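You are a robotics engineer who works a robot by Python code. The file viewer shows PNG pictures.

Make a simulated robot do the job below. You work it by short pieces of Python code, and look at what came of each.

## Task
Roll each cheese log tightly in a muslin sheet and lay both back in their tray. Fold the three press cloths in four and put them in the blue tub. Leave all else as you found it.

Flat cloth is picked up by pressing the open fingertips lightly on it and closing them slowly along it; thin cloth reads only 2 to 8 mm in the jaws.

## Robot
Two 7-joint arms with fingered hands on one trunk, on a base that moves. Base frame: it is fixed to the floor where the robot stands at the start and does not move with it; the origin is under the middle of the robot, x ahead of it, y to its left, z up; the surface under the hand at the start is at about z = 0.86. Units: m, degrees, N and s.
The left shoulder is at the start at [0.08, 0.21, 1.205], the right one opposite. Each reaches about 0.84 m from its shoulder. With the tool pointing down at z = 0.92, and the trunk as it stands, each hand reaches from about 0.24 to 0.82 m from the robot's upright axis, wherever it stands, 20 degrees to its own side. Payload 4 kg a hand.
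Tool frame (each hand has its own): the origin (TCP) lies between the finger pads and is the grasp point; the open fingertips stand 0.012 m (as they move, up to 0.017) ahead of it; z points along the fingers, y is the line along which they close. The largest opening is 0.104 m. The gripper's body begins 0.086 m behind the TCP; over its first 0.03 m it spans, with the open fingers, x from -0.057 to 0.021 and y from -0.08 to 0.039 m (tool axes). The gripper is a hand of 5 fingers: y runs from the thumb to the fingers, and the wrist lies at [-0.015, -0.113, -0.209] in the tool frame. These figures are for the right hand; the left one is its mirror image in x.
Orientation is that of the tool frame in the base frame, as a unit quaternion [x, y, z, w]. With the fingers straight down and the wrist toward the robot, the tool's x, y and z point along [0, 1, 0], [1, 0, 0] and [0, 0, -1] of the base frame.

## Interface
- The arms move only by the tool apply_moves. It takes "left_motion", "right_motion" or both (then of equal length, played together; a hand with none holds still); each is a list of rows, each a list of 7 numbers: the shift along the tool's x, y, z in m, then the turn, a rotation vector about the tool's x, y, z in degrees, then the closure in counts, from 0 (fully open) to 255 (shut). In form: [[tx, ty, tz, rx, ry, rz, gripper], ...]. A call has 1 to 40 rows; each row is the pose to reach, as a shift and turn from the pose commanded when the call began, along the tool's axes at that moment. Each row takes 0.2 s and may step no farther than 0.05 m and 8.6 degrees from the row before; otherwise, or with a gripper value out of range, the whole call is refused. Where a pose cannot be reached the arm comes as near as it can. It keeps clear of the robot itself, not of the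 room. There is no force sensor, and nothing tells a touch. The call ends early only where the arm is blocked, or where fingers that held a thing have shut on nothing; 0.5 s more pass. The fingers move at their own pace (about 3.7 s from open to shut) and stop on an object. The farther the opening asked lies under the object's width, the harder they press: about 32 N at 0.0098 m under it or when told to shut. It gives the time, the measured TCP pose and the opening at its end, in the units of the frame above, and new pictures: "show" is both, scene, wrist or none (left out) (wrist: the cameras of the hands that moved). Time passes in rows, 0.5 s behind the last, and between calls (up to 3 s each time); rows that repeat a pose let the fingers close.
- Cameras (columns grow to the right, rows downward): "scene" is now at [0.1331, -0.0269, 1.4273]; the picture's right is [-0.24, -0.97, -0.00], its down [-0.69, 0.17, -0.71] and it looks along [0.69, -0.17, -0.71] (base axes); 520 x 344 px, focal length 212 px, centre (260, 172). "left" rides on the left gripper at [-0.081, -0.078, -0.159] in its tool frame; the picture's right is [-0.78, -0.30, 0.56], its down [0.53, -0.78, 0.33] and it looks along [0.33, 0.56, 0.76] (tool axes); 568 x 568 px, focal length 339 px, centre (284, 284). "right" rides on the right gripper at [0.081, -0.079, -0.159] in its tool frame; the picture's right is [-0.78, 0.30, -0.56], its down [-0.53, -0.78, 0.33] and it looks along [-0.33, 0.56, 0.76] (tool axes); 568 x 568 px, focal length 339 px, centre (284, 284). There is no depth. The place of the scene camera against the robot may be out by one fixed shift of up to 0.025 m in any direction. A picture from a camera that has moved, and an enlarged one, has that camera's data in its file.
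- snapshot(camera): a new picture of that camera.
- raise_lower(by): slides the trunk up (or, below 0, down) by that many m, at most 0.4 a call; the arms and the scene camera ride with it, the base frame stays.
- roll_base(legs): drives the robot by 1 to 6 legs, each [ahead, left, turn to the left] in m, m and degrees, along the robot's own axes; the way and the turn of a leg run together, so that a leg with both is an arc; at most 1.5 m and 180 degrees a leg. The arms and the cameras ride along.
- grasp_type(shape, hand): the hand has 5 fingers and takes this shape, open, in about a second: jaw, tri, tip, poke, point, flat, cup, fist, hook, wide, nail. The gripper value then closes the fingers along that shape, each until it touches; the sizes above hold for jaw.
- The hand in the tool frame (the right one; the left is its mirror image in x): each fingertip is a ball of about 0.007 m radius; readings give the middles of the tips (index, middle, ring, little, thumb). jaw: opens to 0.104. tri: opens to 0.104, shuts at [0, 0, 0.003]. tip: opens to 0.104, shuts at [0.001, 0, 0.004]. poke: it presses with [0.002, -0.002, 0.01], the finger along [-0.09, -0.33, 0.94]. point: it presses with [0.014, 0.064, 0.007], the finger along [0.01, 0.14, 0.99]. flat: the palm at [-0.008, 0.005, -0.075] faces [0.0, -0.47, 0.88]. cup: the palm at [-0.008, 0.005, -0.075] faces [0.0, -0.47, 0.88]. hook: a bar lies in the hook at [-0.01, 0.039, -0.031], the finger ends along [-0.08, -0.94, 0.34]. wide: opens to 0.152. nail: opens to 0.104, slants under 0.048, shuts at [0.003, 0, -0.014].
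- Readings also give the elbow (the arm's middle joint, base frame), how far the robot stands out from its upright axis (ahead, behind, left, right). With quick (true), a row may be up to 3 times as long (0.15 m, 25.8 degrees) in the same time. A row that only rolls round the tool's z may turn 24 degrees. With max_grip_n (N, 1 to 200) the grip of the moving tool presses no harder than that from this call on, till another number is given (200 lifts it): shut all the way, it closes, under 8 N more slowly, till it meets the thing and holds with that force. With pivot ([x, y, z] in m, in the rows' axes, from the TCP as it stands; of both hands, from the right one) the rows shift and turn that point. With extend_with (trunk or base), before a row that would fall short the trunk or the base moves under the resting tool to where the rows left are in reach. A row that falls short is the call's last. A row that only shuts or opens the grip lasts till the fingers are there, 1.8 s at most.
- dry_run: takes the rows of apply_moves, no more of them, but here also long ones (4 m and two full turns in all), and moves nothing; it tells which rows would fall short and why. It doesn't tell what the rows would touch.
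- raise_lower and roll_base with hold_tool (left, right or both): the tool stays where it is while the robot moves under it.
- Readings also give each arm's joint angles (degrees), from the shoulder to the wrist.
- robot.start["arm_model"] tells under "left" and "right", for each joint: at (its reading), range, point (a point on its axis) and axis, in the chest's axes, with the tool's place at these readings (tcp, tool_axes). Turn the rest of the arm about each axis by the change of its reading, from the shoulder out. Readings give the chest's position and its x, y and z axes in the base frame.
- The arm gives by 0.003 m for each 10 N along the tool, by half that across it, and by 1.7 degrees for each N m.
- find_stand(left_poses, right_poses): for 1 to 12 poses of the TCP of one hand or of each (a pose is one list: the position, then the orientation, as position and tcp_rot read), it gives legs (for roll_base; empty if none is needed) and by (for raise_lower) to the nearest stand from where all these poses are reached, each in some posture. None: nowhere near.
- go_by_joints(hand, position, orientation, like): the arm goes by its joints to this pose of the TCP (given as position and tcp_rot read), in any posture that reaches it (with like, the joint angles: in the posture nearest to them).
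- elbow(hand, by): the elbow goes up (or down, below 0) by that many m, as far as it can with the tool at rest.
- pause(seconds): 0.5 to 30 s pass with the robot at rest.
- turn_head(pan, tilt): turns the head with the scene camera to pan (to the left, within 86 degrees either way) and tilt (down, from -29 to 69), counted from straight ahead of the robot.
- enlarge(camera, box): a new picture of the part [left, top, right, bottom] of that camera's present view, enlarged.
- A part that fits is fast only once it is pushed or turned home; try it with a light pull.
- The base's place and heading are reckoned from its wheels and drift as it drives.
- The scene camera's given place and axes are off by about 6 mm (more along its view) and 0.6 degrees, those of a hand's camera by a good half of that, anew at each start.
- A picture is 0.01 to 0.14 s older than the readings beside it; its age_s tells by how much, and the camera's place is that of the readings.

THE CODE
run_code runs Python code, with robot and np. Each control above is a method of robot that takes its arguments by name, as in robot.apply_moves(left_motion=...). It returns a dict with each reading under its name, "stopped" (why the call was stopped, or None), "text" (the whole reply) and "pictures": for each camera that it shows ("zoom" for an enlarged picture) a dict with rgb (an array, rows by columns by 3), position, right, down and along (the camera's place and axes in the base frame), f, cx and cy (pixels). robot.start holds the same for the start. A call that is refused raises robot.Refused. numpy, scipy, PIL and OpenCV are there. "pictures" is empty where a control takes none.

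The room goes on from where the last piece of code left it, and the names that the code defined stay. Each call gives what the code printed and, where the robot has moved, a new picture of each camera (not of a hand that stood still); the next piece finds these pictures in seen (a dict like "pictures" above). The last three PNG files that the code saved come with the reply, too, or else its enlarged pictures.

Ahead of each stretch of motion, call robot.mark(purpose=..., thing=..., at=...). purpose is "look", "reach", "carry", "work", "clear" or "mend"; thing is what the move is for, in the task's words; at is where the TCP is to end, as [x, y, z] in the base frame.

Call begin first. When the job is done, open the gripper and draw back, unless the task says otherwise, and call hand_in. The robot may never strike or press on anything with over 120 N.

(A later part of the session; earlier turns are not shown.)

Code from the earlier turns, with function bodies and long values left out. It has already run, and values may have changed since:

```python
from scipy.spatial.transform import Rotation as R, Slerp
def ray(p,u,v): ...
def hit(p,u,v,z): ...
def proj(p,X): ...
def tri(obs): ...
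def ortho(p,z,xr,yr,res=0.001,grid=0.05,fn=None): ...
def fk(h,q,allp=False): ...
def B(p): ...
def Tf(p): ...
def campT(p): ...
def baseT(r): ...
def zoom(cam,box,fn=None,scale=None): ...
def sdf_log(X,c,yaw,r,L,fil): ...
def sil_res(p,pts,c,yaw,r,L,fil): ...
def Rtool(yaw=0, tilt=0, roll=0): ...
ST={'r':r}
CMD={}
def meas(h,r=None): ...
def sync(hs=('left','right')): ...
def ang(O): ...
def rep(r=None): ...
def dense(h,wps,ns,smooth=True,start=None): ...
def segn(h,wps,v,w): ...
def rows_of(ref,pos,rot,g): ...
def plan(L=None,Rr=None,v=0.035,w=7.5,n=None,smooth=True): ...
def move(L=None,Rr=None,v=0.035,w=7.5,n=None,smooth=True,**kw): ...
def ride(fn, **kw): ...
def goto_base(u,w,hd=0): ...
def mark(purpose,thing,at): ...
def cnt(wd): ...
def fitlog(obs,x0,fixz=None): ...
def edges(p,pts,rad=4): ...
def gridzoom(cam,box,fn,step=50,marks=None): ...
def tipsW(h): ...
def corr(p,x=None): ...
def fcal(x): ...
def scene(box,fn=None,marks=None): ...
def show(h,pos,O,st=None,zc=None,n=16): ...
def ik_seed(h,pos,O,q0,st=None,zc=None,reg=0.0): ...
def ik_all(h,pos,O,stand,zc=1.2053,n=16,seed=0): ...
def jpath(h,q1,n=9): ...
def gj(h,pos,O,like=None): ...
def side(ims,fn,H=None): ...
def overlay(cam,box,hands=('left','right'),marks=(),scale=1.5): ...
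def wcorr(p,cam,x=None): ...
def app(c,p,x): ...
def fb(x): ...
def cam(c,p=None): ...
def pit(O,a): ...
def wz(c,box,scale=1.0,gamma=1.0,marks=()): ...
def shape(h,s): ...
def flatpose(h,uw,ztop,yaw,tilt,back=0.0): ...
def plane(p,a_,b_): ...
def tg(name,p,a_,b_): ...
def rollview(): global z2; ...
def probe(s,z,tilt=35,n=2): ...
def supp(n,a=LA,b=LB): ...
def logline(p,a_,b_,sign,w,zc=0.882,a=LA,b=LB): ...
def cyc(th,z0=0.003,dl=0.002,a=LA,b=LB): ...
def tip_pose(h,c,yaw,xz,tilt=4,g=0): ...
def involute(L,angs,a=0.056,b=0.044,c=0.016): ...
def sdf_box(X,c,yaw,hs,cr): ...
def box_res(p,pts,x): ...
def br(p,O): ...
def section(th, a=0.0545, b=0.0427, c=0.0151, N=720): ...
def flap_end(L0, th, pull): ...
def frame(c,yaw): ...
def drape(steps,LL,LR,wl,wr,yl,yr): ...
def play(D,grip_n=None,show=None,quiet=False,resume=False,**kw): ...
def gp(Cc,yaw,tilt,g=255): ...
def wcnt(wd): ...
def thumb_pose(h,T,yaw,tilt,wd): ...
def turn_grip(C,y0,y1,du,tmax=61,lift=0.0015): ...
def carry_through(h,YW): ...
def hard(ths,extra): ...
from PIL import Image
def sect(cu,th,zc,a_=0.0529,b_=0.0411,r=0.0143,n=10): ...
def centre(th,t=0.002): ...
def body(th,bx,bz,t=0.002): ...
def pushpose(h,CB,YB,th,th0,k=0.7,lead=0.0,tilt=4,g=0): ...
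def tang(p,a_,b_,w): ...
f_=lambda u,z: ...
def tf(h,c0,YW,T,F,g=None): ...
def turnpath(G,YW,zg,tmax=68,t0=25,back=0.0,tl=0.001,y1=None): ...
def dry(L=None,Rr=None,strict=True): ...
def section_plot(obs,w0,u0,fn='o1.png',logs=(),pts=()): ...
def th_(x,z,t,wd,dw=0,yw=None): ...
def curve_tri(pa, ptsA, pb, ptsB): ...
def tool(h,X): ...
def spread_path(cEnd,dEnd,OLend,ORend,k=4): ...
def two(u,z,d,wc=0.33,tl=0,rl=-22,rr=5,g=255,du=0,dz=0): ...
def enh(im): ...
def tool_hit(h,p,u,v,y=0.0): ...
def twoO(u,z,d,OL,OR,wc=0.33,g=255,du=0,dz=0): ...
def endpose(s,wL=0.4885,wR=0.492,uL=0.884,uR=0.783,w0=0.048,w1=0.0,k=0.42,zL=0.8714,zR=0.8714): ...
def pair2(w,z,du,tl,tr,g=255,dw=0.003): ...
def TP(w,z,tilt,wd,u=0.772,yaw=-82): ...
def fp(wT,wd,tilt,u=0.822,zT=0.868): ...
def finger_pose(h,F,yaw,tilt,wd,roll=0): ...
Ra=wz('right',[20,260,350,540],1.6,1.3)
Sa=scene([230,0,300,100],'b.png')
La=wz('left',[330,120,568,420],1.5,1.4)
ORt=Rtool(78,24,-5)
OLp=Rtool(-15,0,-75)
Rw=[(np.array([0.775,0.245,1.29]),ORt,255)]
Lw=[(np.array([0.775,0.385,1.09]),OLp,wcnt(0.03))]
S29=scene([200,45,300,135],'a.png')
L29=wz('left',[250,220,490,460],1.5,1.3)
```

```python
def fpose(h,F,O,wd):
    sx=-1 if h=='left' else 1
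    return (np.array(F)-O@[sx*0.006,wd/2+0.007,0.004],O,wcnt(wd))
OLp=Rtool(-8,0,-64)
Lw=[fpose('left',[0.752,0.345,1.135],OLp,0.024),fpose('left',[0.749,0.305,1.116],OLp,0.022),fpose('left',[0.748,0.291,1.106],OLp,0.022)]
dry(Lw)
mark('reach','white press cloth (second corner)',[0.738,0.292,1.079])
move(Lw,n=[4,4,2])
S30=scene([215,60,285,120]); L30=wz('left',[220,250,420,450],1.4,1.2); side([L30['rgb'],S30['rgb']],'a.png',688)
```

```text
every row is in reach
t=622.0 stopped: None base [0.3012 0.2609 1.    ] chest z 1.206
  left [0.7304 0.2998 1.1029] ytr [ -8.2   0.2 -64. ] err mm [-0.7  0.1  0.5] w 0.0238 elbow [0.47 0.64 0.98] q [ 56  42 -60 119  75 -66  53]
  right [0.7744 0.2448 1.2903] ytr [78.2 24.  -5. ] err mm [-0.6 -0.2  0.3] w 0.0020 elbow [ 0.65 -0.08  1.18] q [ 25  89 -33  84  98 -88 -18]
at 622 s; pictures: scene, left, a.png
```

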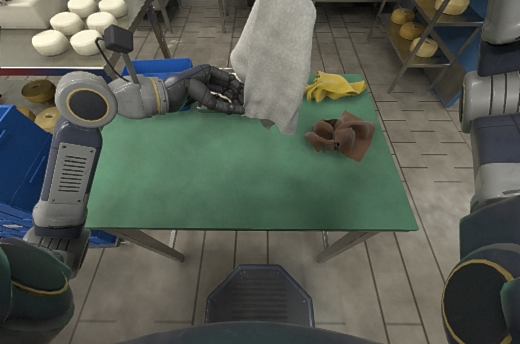

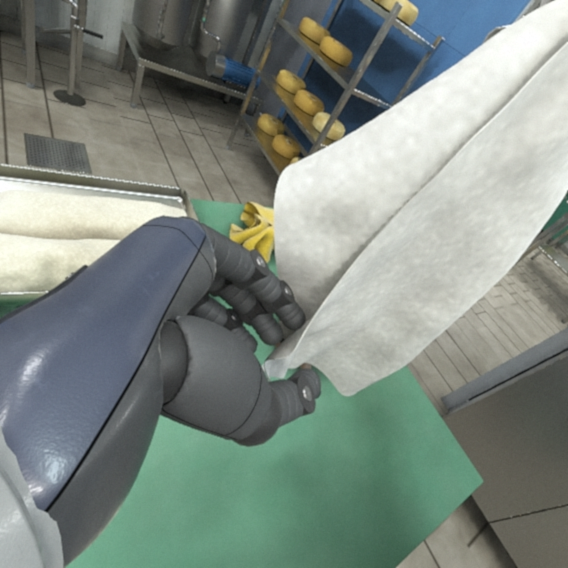

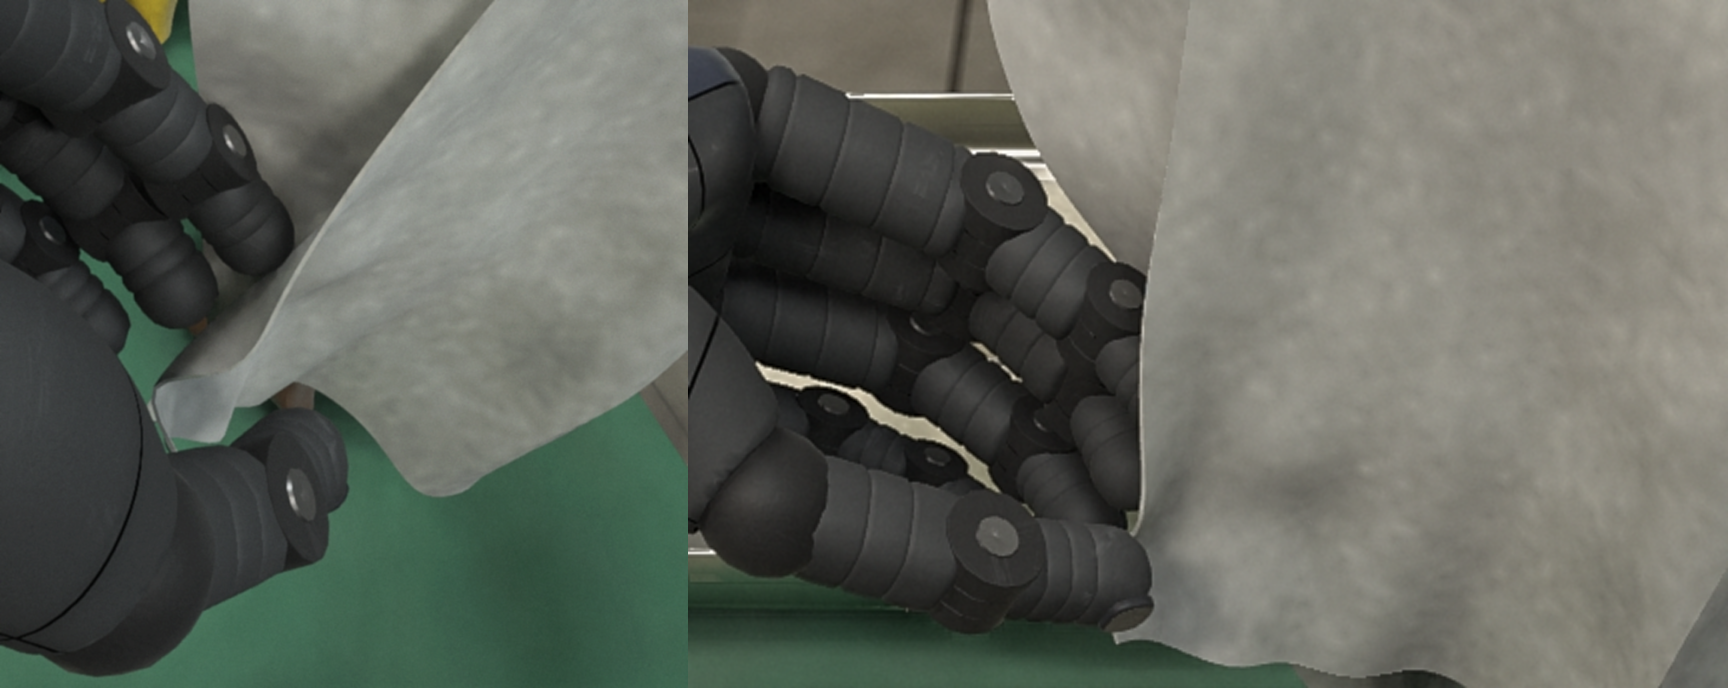

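```python
k=L30['rgb'].shape[0]/688
pts=curve_tri(S30,[(1140-688,520),(1142-688,400),(1148-688,290)],L30,[(x*k,y*k) for x,y in [(195,376),(240,366),(265,330),(295,270),(330,215),(380,140),(430,75)]])
print(tri([(S30,1117-688,642),(L30,220*k,442*k)]))
OLp=Rtool(-8,0,-70)
Lw=[fpose('left',[0.7465,0.283,1.096],OLp,0.021),fpose('left',[0.746,0.279,1.086],OLp,0.02)]
move(Lw,n=[2,2])
S30=scene([215,65,285,125]); L30=wz('left',[220,250,420,450],1.4,1.2); side([L30['rgb'],S30['rgb']],'a.png',688)
```

```text
(452, 520) [0.7307 0.2968 1.0992] err 0.3 [296. 397.]
(454, 400) [0.7361 0.2955 1.1197] err 0.6 [360. 282.]
(460, 290) [0.74   0.2936 1.1379] err 0.5 [430. 175.]
(array([0.7206, 0.3006, 1.0828]), [array([ 4.5, -7.9]), array([-4.1, 10.4])])
t=624.2 stopped: None base [0.3012 0.2609 0.9   ] chest z 1.206
  left [0.7291 0.2869 1.0822] ytr [ -8.   -0.3 -70. ] err mm [-0.9 -0.2  0.5] w 0.0214 elbow [0.44 0.61 0.95] q [ 58  33 -64 118  75 -62  47]
  right [0.7746 0.245  1.2899] ytr [78.2 24.  -5. ] err mm [-0.4 -0.  -0.1] w 0.0020 elbow [ 0.65 -0.08  1.18] q [ 25  89 -33  84  98 -88 -18]
at 624 s; pictures: scene, left, a.png
```

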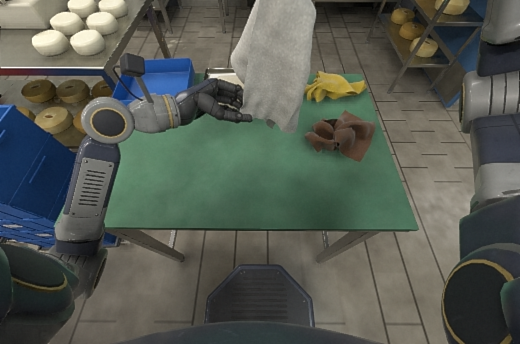

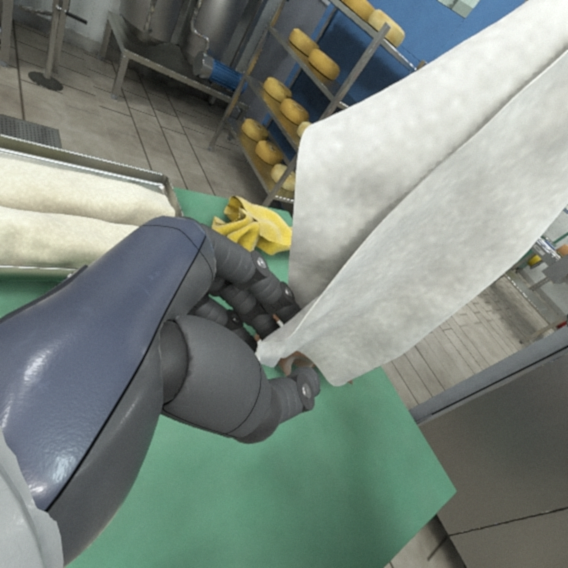

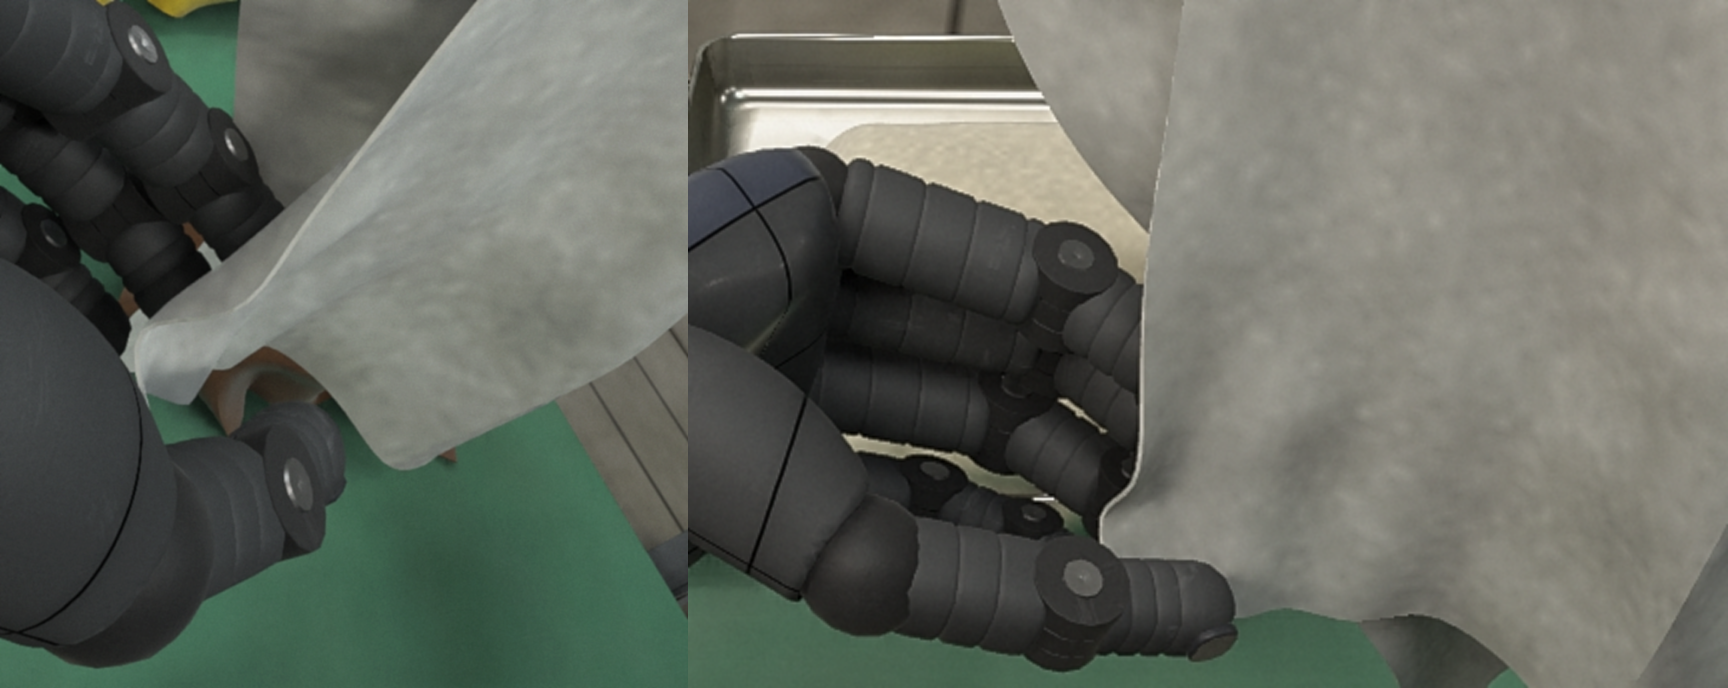

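```python
move([(CMD['left'][0],CMD['left'][1],255)],n=[1],grip_n=16,quiet=True); move([(CMD['left'][0],CMD['left'][1],255)],n=[1],quiet=True)
print(ST['r']['left_width'],ST['r']['left_fingertips'])
OLs=Rtool(0,0,-18); ORs=Rtool(88,46,-28)
Lw,Rw=spread_path([0.80,0.33,1.175],0.243,OLs,ORs); dry(Lw,Rw)
mark('work','white press cloth (spread)',Lw[-1][0])
move(Lw,Rw,n=[4,4,4,4])
S11=scene([130,0,370,180],'a.png')
```

```text
0.0 [[-0.0013, 0.0052, 0.004], [0.011, -0.0007, 0.0049], [0.028, -0.0001, 0.0002], [0.0429, 0.0019, -0.012], [-0.0009, -0.0057, 0.0031]]
every row is in reach
t=630.7 stopped: None base [0.3012 0.2609 1.    ] chest z 1.205
  left [0.7996 0.4504 1.1751] ytr [ -0.2  -0.2 -18.3] err mm [-0.4 -1.1  0.1] w 0.0000 elbow [0.54 0.72 1.18] q [ 52  88 -50 100  79 -92  49]
  right [0.8002 0.2093 1.1738] ytr [ 87.8  46.2 -28. ] err mm [ 0.2  0.8 -1.2] w 0.0020 elbow [ 0.58 -0.07  1.01] q [ 29  53 -26  90 104 -83 -71]
at 631 s; pictures: scene, right, left, a.png
```

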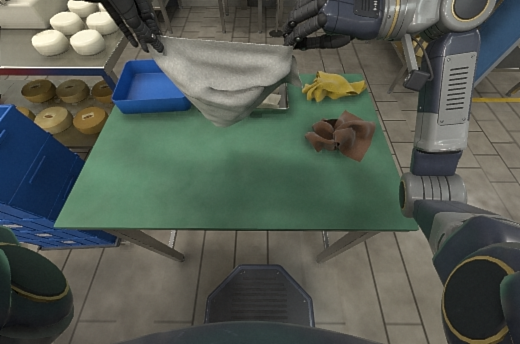

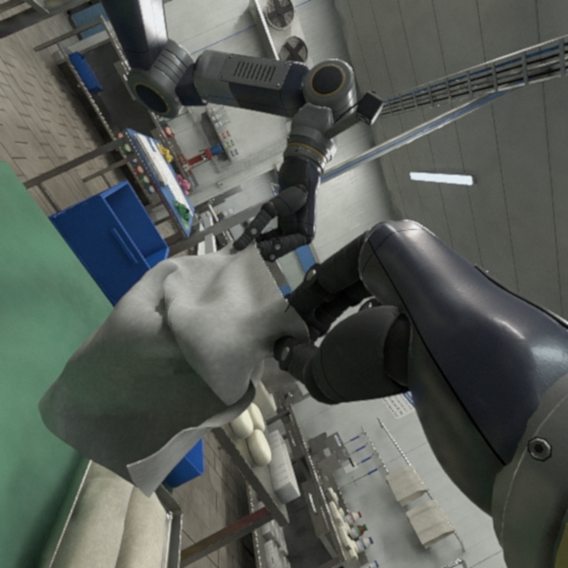

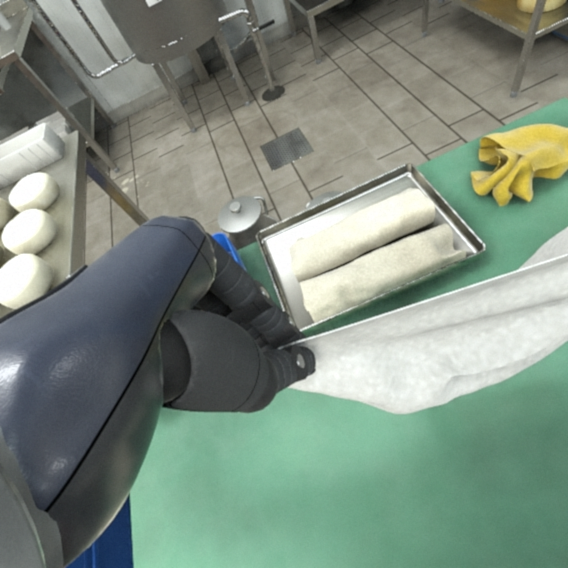

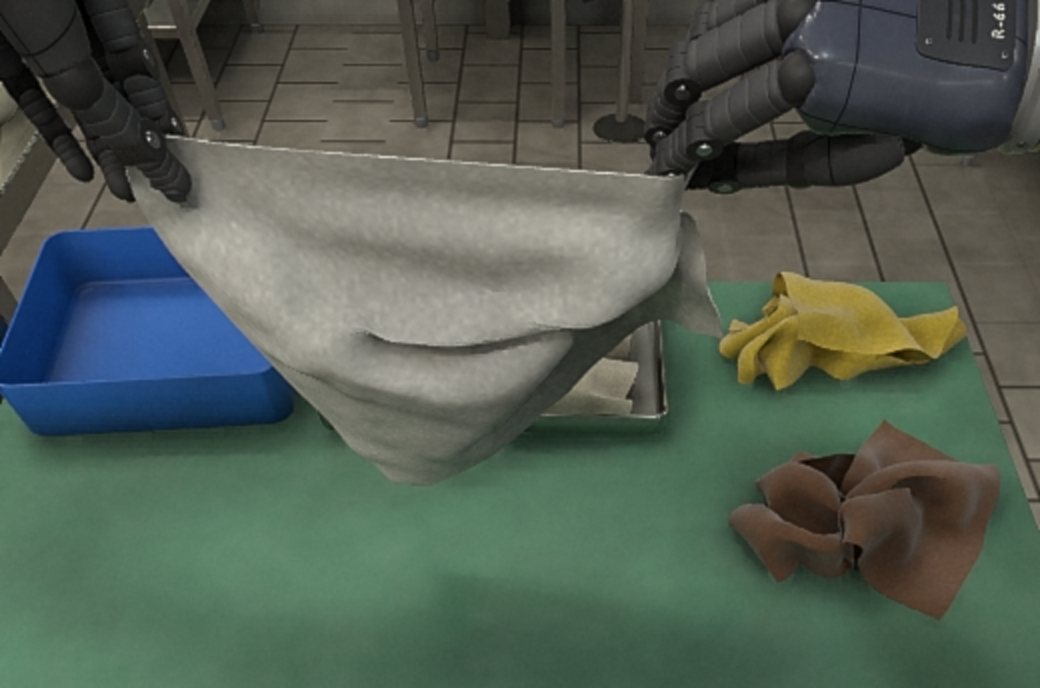

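```python
Ra=wz('right',[110,270,350,510],1.6,0.9); Image.fromarray(Ra['rgb']).save('a.png'); Sa=scene([250,20,325,95],'b.png')
```

```text
at 633 s; pictures: a.png, b.png
```

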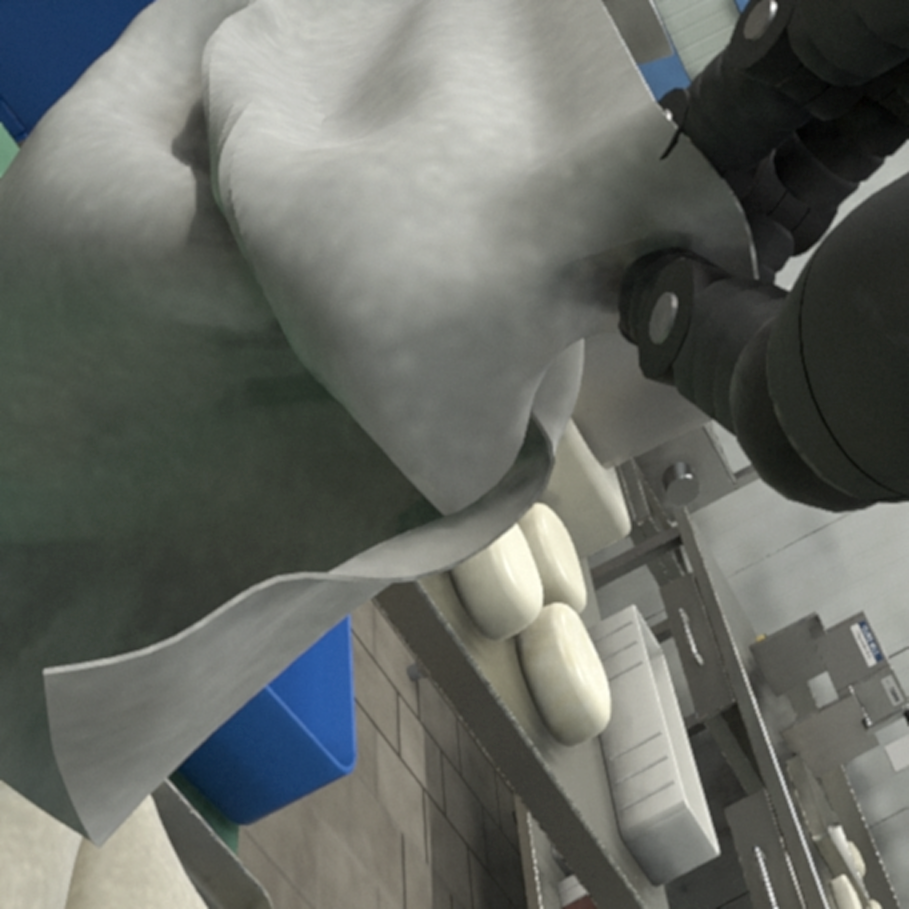

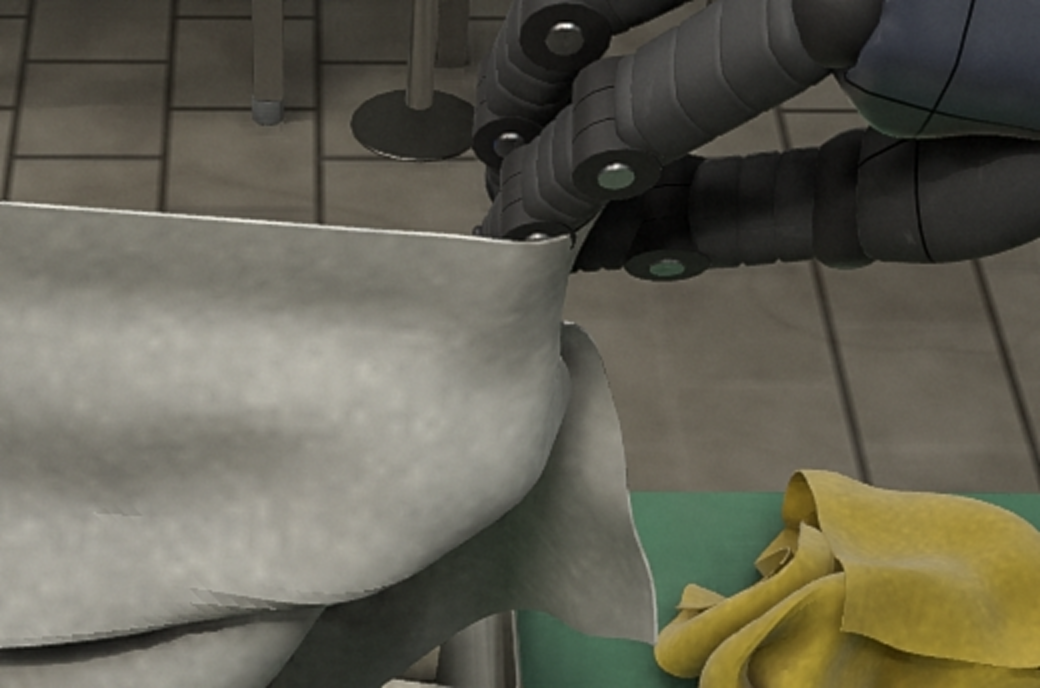

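```python
def arc_path(pL1,pR1,OL1,OR1,k=4,sag=0.006):
    pL,OL0=CMD['left']; pR,OR0=CMD['right']; c0=(pL+pR)/2; v0=pL-pR; d0=np.linalg.norm(v0); v0=v0/d0
    pL1=np.array(pL1); pR1=np.array(pR1); c1=(pL1+pR1)/2; v1=pL1-pR1; d1=np.linalg.norm(v1); v1=v1/d1
    om=np.arccos(v0@v1); SL=Slerp([0,1],R.from_matrix([OL0,OL1])); SR=Slerp([0,1],R.from_matrix([OR0,OR1])); Lw=[];Rw=[]
    for s in np.linspace(0,1,k+1)[1:]:
        v=(np.sin((1-s)*om)*v0+np.sin(s*om)*v1)/np.sin(om); d=d0+(d1-d0)*s-sag*np.sin(np.pi*s); c=c0+(c1-c0)*s
        Lw.append((c+v*d/2,SL(s).as_matrix(),255)); Rw.append((c-v*d/2,SR(s).as_matrix(),255))
    return Lw,Rw
ORp=Rtool(3,0,76)
Lw,Rw=arc_path([0.805,0.335,1.29],[0.785,0.262,1.07],Rtool(-12,15,0),ORp)
dry(Lw,Rw)
mark('mend','white press cloth (fold caught in the pinch)',Rw[-1][0])
move(Lw,Rw,n=[4,4,4,4],quiet=True)
S31=scene([190,30,320,160],'a.png'); R31=wz('right',[120,200,380,460],1.5); Image.fromarray(R31['rgb']).save('b.png')
```

```text
every row is in reach
at 637 s; pictures: scene, right, left, a.png, b.png
```

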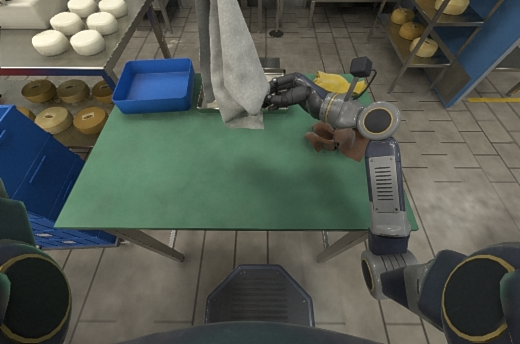

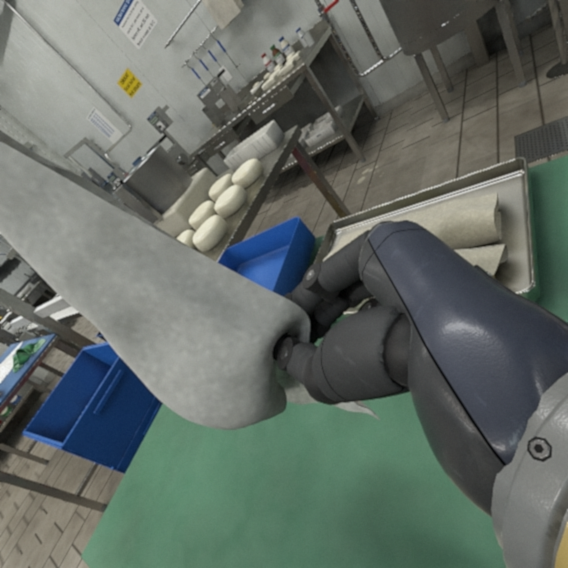

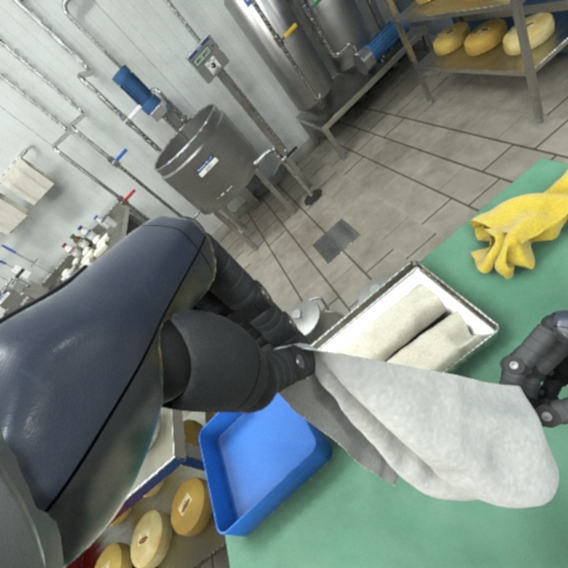

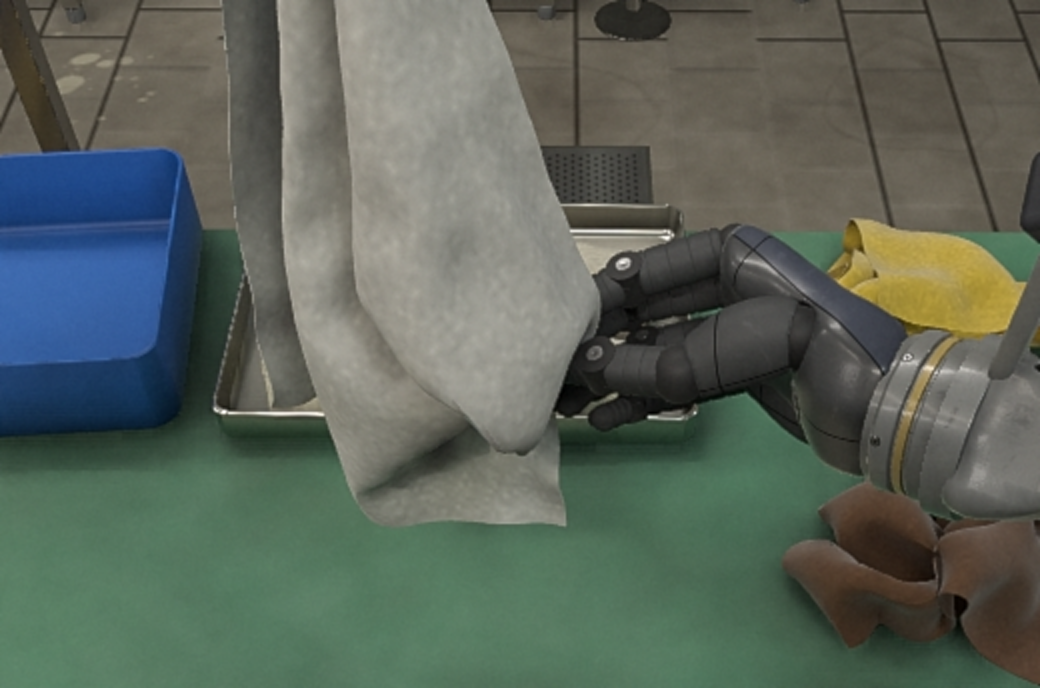

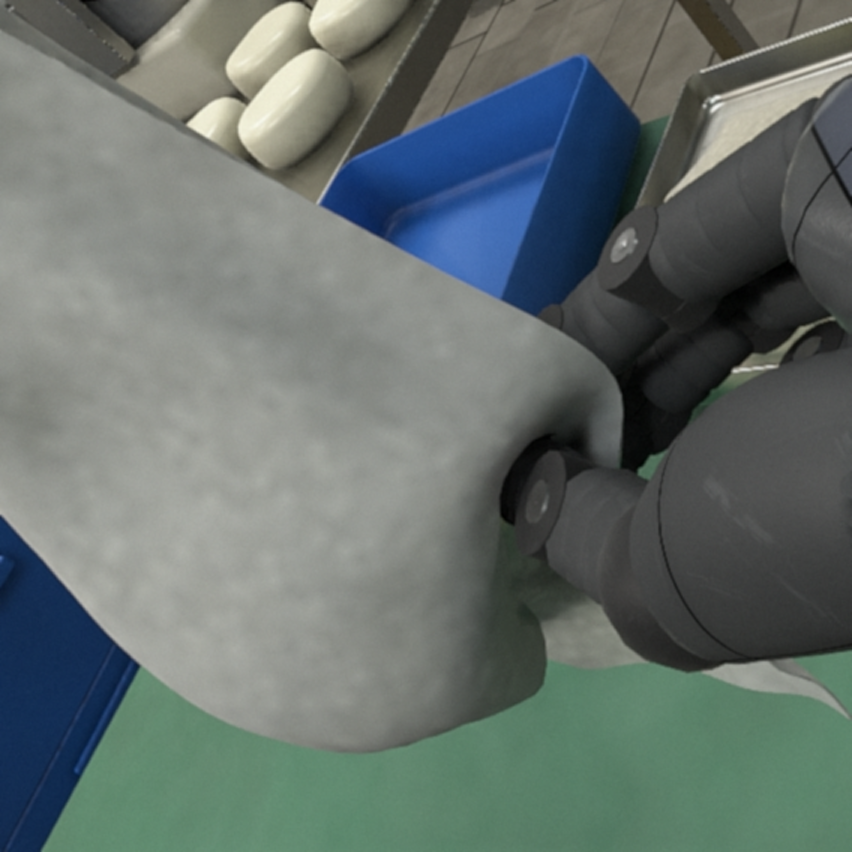

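```python
move(Rr=[(CMD['right'][0],CMD['right'][1],wcnt(0.022))],n=[1],quiet=True)
print(ST['r']['right_width'])
S31=scene([190,30,320,160],'a.png'); R31=wz('right',[120,200,380,460],1.5); Image.fromarray(R31['rgb']).save('b.png')
```

```text
0.0223
at 640 s; pictures: scene, right, a.png, b.png
```

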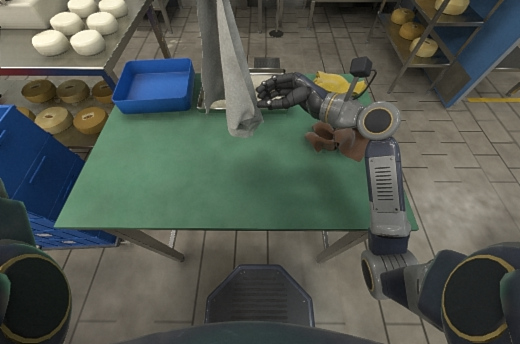

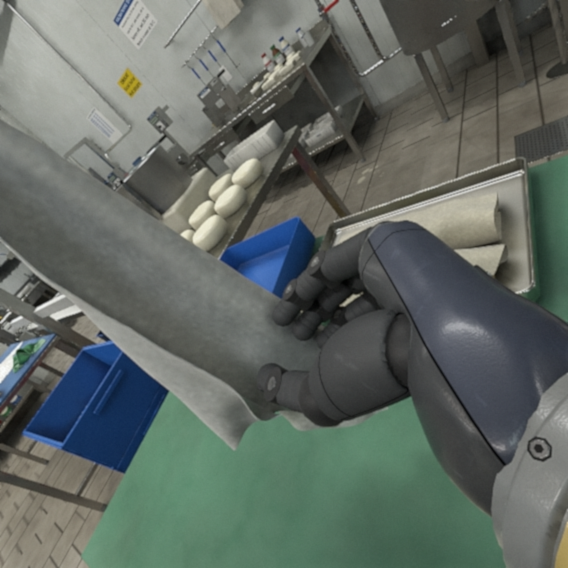

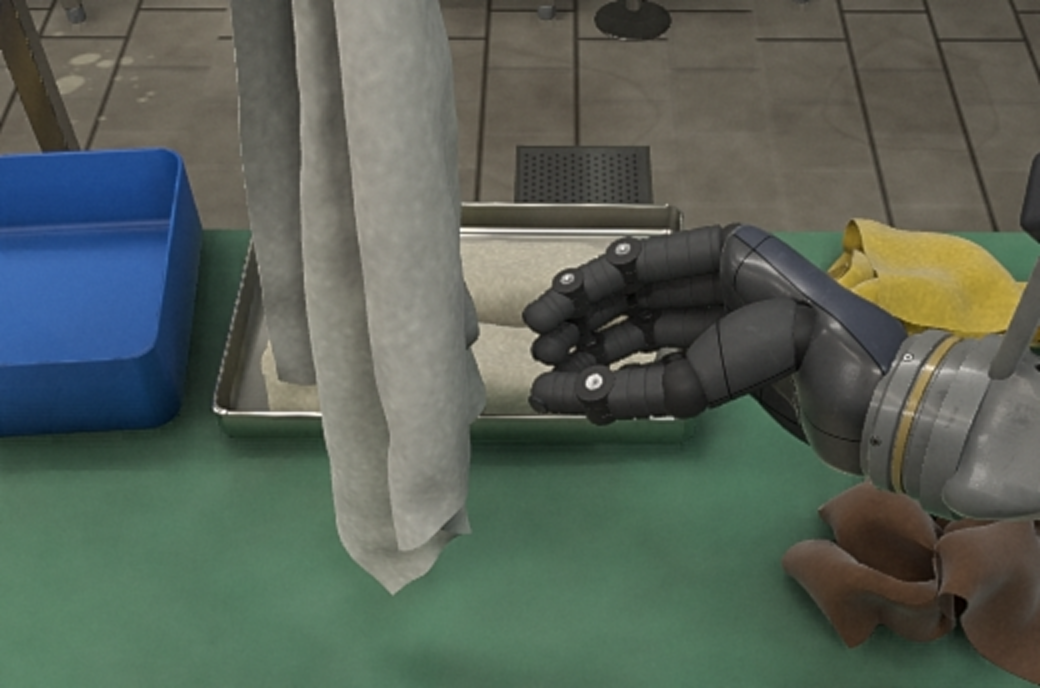

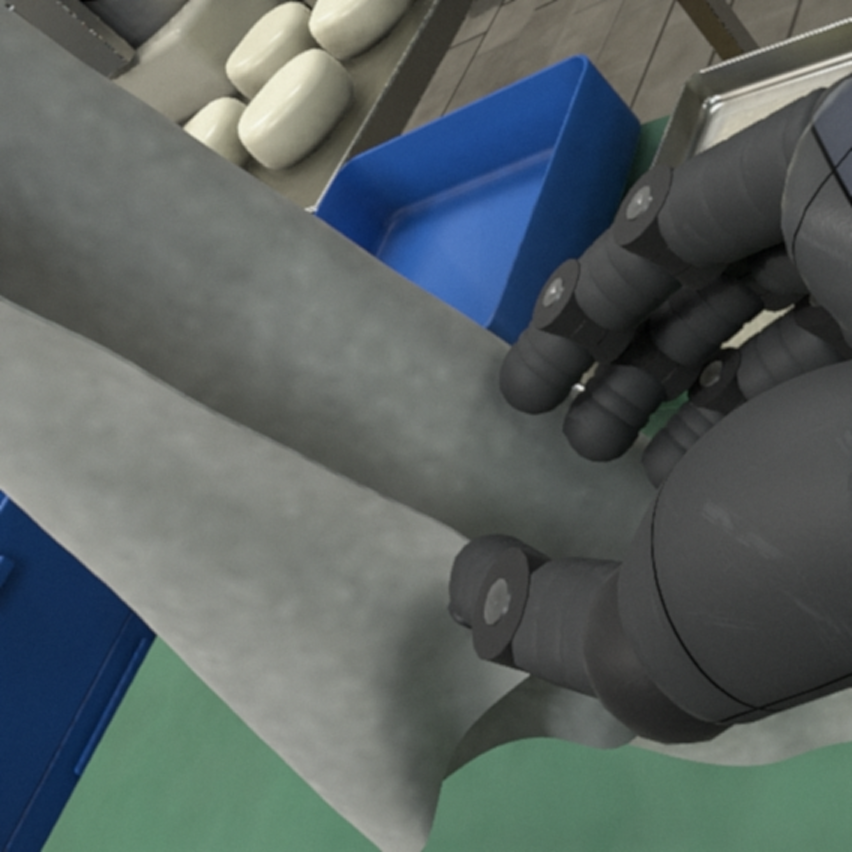

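```python
S32=scene([215,70,290,135]); L32=wz('left',[340,360,568,568],1.3,1.4); R32=wz('right',[180,310,360,490],1.3,1.0)
Image.fromarray(S32['rgb']).save('a.png'); side([L32['rgb'],R32['rgb']],'b.png')
```

```text
at 643 s; pictures: a.png, b.png
```

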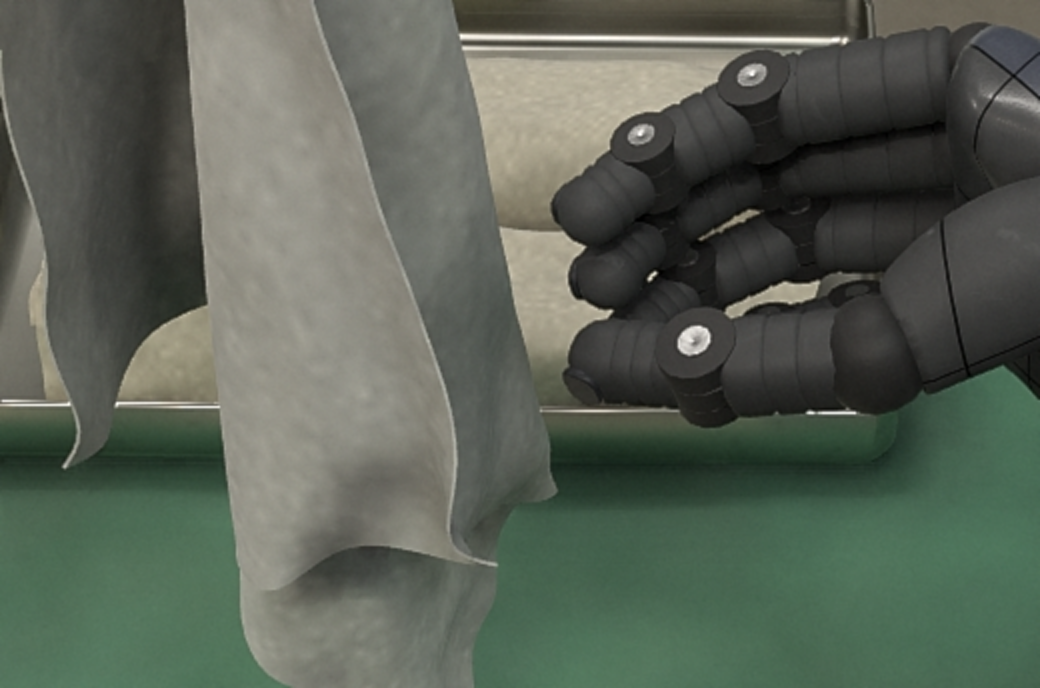

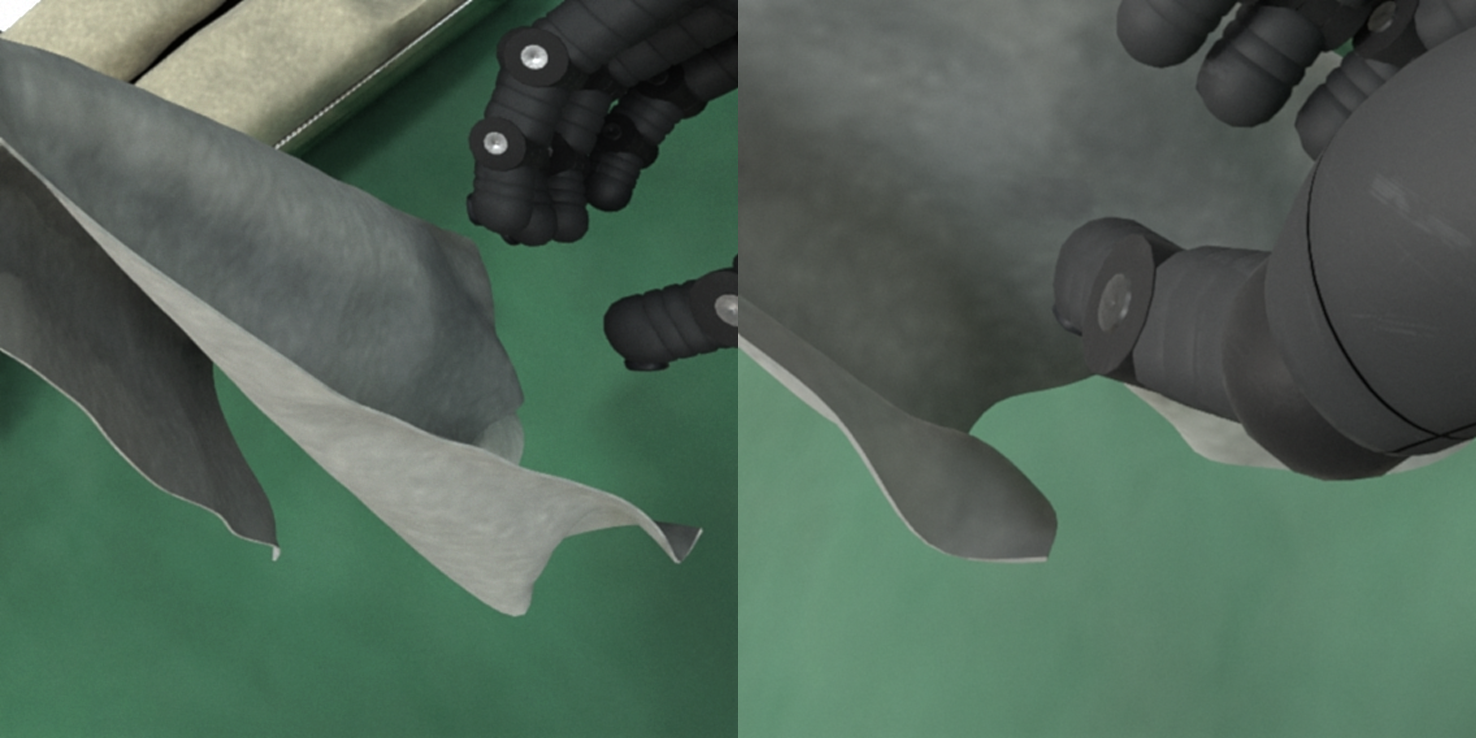

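```python
print(tri([(S32,497,565),(L32,702,530),(R32,1057-738,525)]))
S33=scene([215,70,290,135]); L33=wz('left',[340,360,568,568],1.3,1.4); R33=wz('right',[180,310,360,490],1.3,1.0)
Image.fromarray(S33['rgb']).save('a.png'); side([L33['rgb'],R33['rgb']],'b.png')
```

```text
(array([0.7358, 0.2857, 1.0428]), [array([6.1, 2.1]), array([-19.4, -16.9]), array([-11.8,  29.2])])
at 643 s; pictures: a.png, b.png
```

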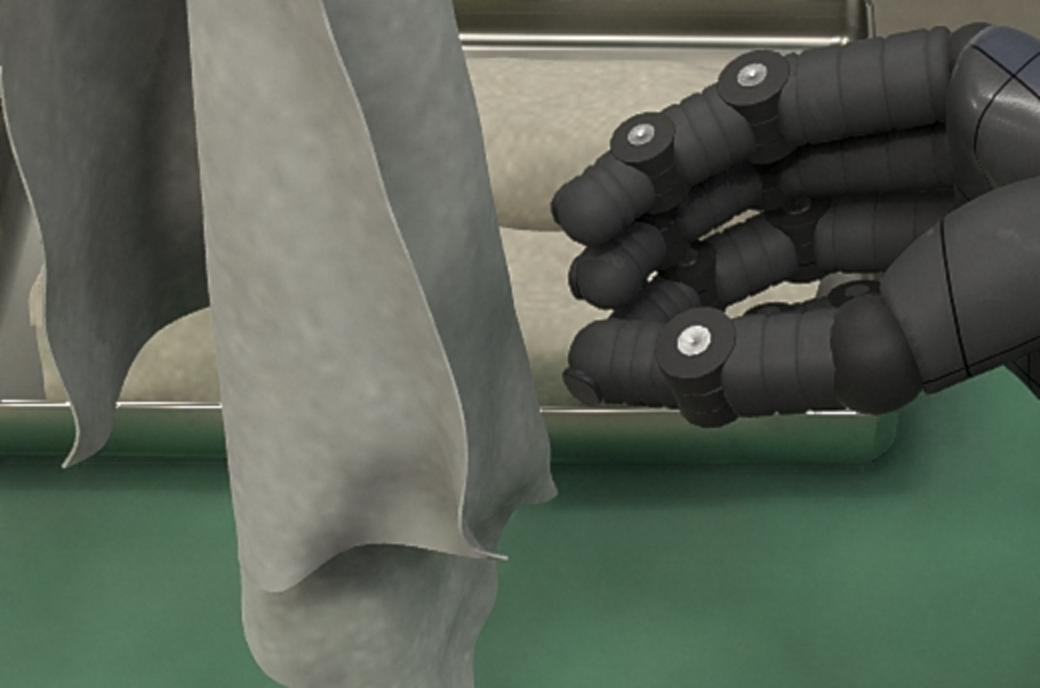

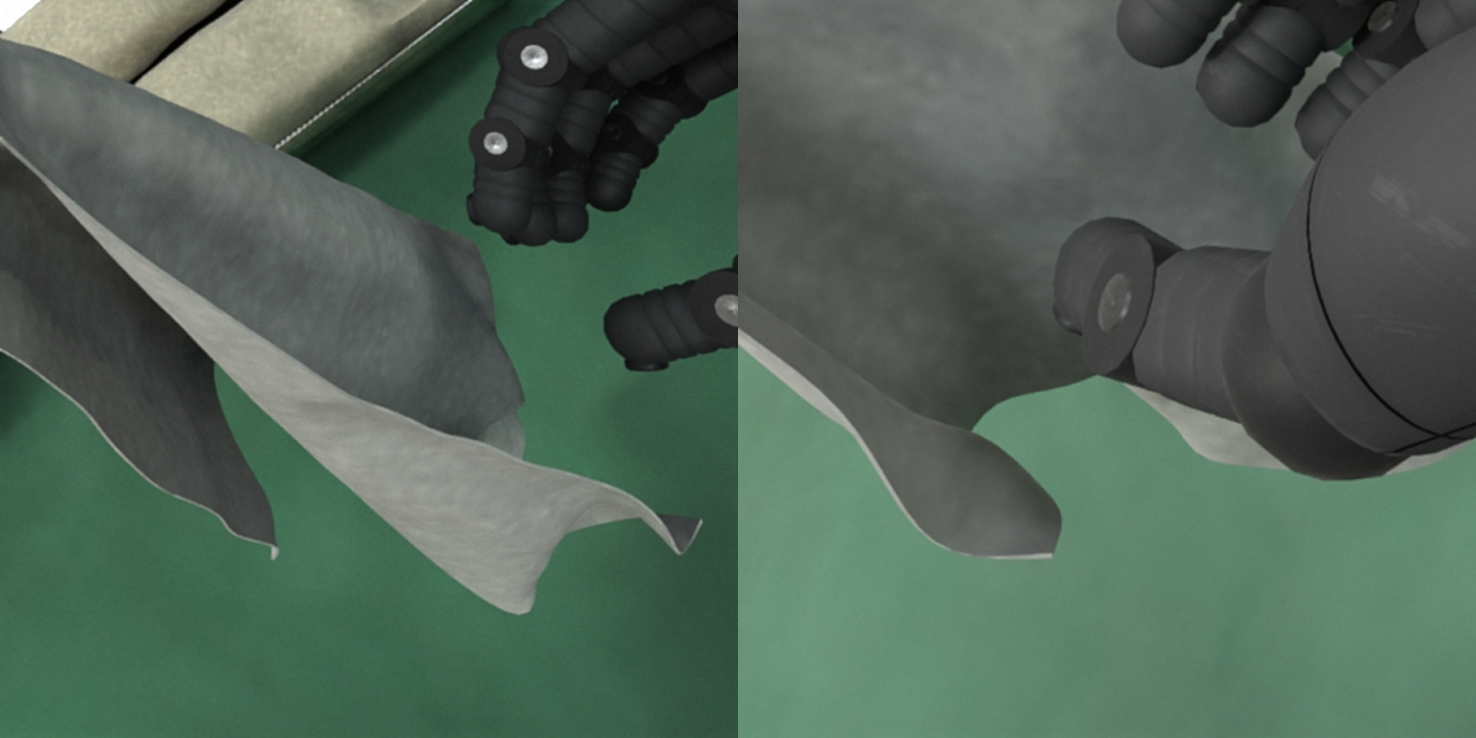

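```python
o=738
print('tip',tri([(S33,507,558),(L33,702,520),(R33,1052-o,555)]),tri([(S33,507,558),(L33,702,520)]),tri([(S33,507,558),(R33,1052-o,555)]))
print('edge'); curve_tri(S33,[(480,548),(462,520),(466,470),(455,390),(420,290)],R33,[(x-o,y) for x,y in [(1052,555),(990,558),(950,550),(920,530),(890,480),(860,430),(830,400),(780,365),(740,330)]])
print('edge L'); curve_tri(S33,[(480,548),(462,520),(466,470),(455,390),(420,290)],L33,[(702,520),(682,552),(660,515),(630,492),(580,477),(520,458),(470,438),(420,425),(340,392),(250,335)])
print('hem'); curve_tri(S33,[(470,558),(420,549),(370,544),(320,565)],L33,[(702,520),(660,515),(620,520),(575,532),(545,565),(530,610)])
```

```text
tip (array([0.7346, 0.2837, 1.0447]), [array([5.4, 6.8]), array([-9. , -7.9]), array([-9.6,  4.9])]) (array([0.7319, 0.2839, 1.0497]), [array([ 2.9, -0.1]), array([-2. ,  1.6])]) (array([0.7364, 0.2845, 1.0436]), [array([2.1, 4.1]), array([-3. , -6.1])])
edge
(480, 548) [0.7316 0.2899 1.0527] err 0.4 [229. 553.]
(462, 520) [0.7322 0.2932 1.0601] err 0.4 [179. 525.]
(466, 470) [0.7361 0.292  1.0697] err 0.6 [146. 471.]
(455, 390) [0.7409 0.2936 1.0859] err 0.2 [ 68. 384.]
(420, 290) [0.7458 0.2983 1.0998] err 59.9 [  2. 330.]
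edge L
(480, 548) [0.7387 0.2905 1.0452] err 0.1 [653. 510.]
(462, 520) [0.7464 0.2945 1.0452] err 0.4 [612. 487.]
(466, 470) [0.7249 0.291  1.081 ] err 0.1 [682. 552.]
(455, 390) [0.7392 0.2934 1.0875] err 0.4 [611. 486.]
(420, 290) [0.7417 0.2988 1.109 ] err 0.1 [561. 471.]
hem
(470, 558) [0.7387 0.2927 1.0422] err 0.2 [648. 517.]
(420, 549) [0.7423 0.3035 1.0408] err 0.2 [599. 526.]
(370, 544) [0.7426 0.3138 1.0418] err 0.1 [562. 546.]
(320, 565) [0.7397 0.3244 1.0385] err 0.2 [539. 582.]
at 643 s; pictures: none, as the robot has not moved
```

```python
ORp=Rtool(-3,0,74); PR=np.array([0.740,0.308,1.055])-0.003*ORp[:,2]
Rw=[(np.array([0.742,0.258,1.067]),ORp,wcnt(0.028)),(PR,ORp,wcnt(0.024))]
dry(None,Rw)
mark('reach','white press cloth (second corner)',PR)
move(Rr=Rw,n=[3,4])
S10=scene([220,85,290,140]); R10=wz('right',[170,260,350,440],1.5); side([S10['rgb'],R10['rgb']],'a.png',688)
L10=wz('left',[400,400,568,568],1.3,1.2); Image.fromarray(L10['rgb']).save('b.png')
```

```text
every row is in reach
t=645.2 stopped: None base [0.3012 0.2609 0.9   ] chest z 1.206
  left [0.8044 0.3356 1.2903] ytr [-11.8  14.9  -0.1] err mm [-0.6  0.6  0.3] w 0.0000 elbow [0.62 0.62 1.29] q [ 28 108 -48  94  68 -99  48]
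  right [0.7395 0.3051 1.0562] ytr [-2.9  0.  73.8] err mm [-0.4 -0.   0.4] w 0.0241 elbow [0.4  0.03 0.91] q [ 26   7 -40 121  42 -57  51]
at 645 s; pictures: scene, right, a.png, b.png
```

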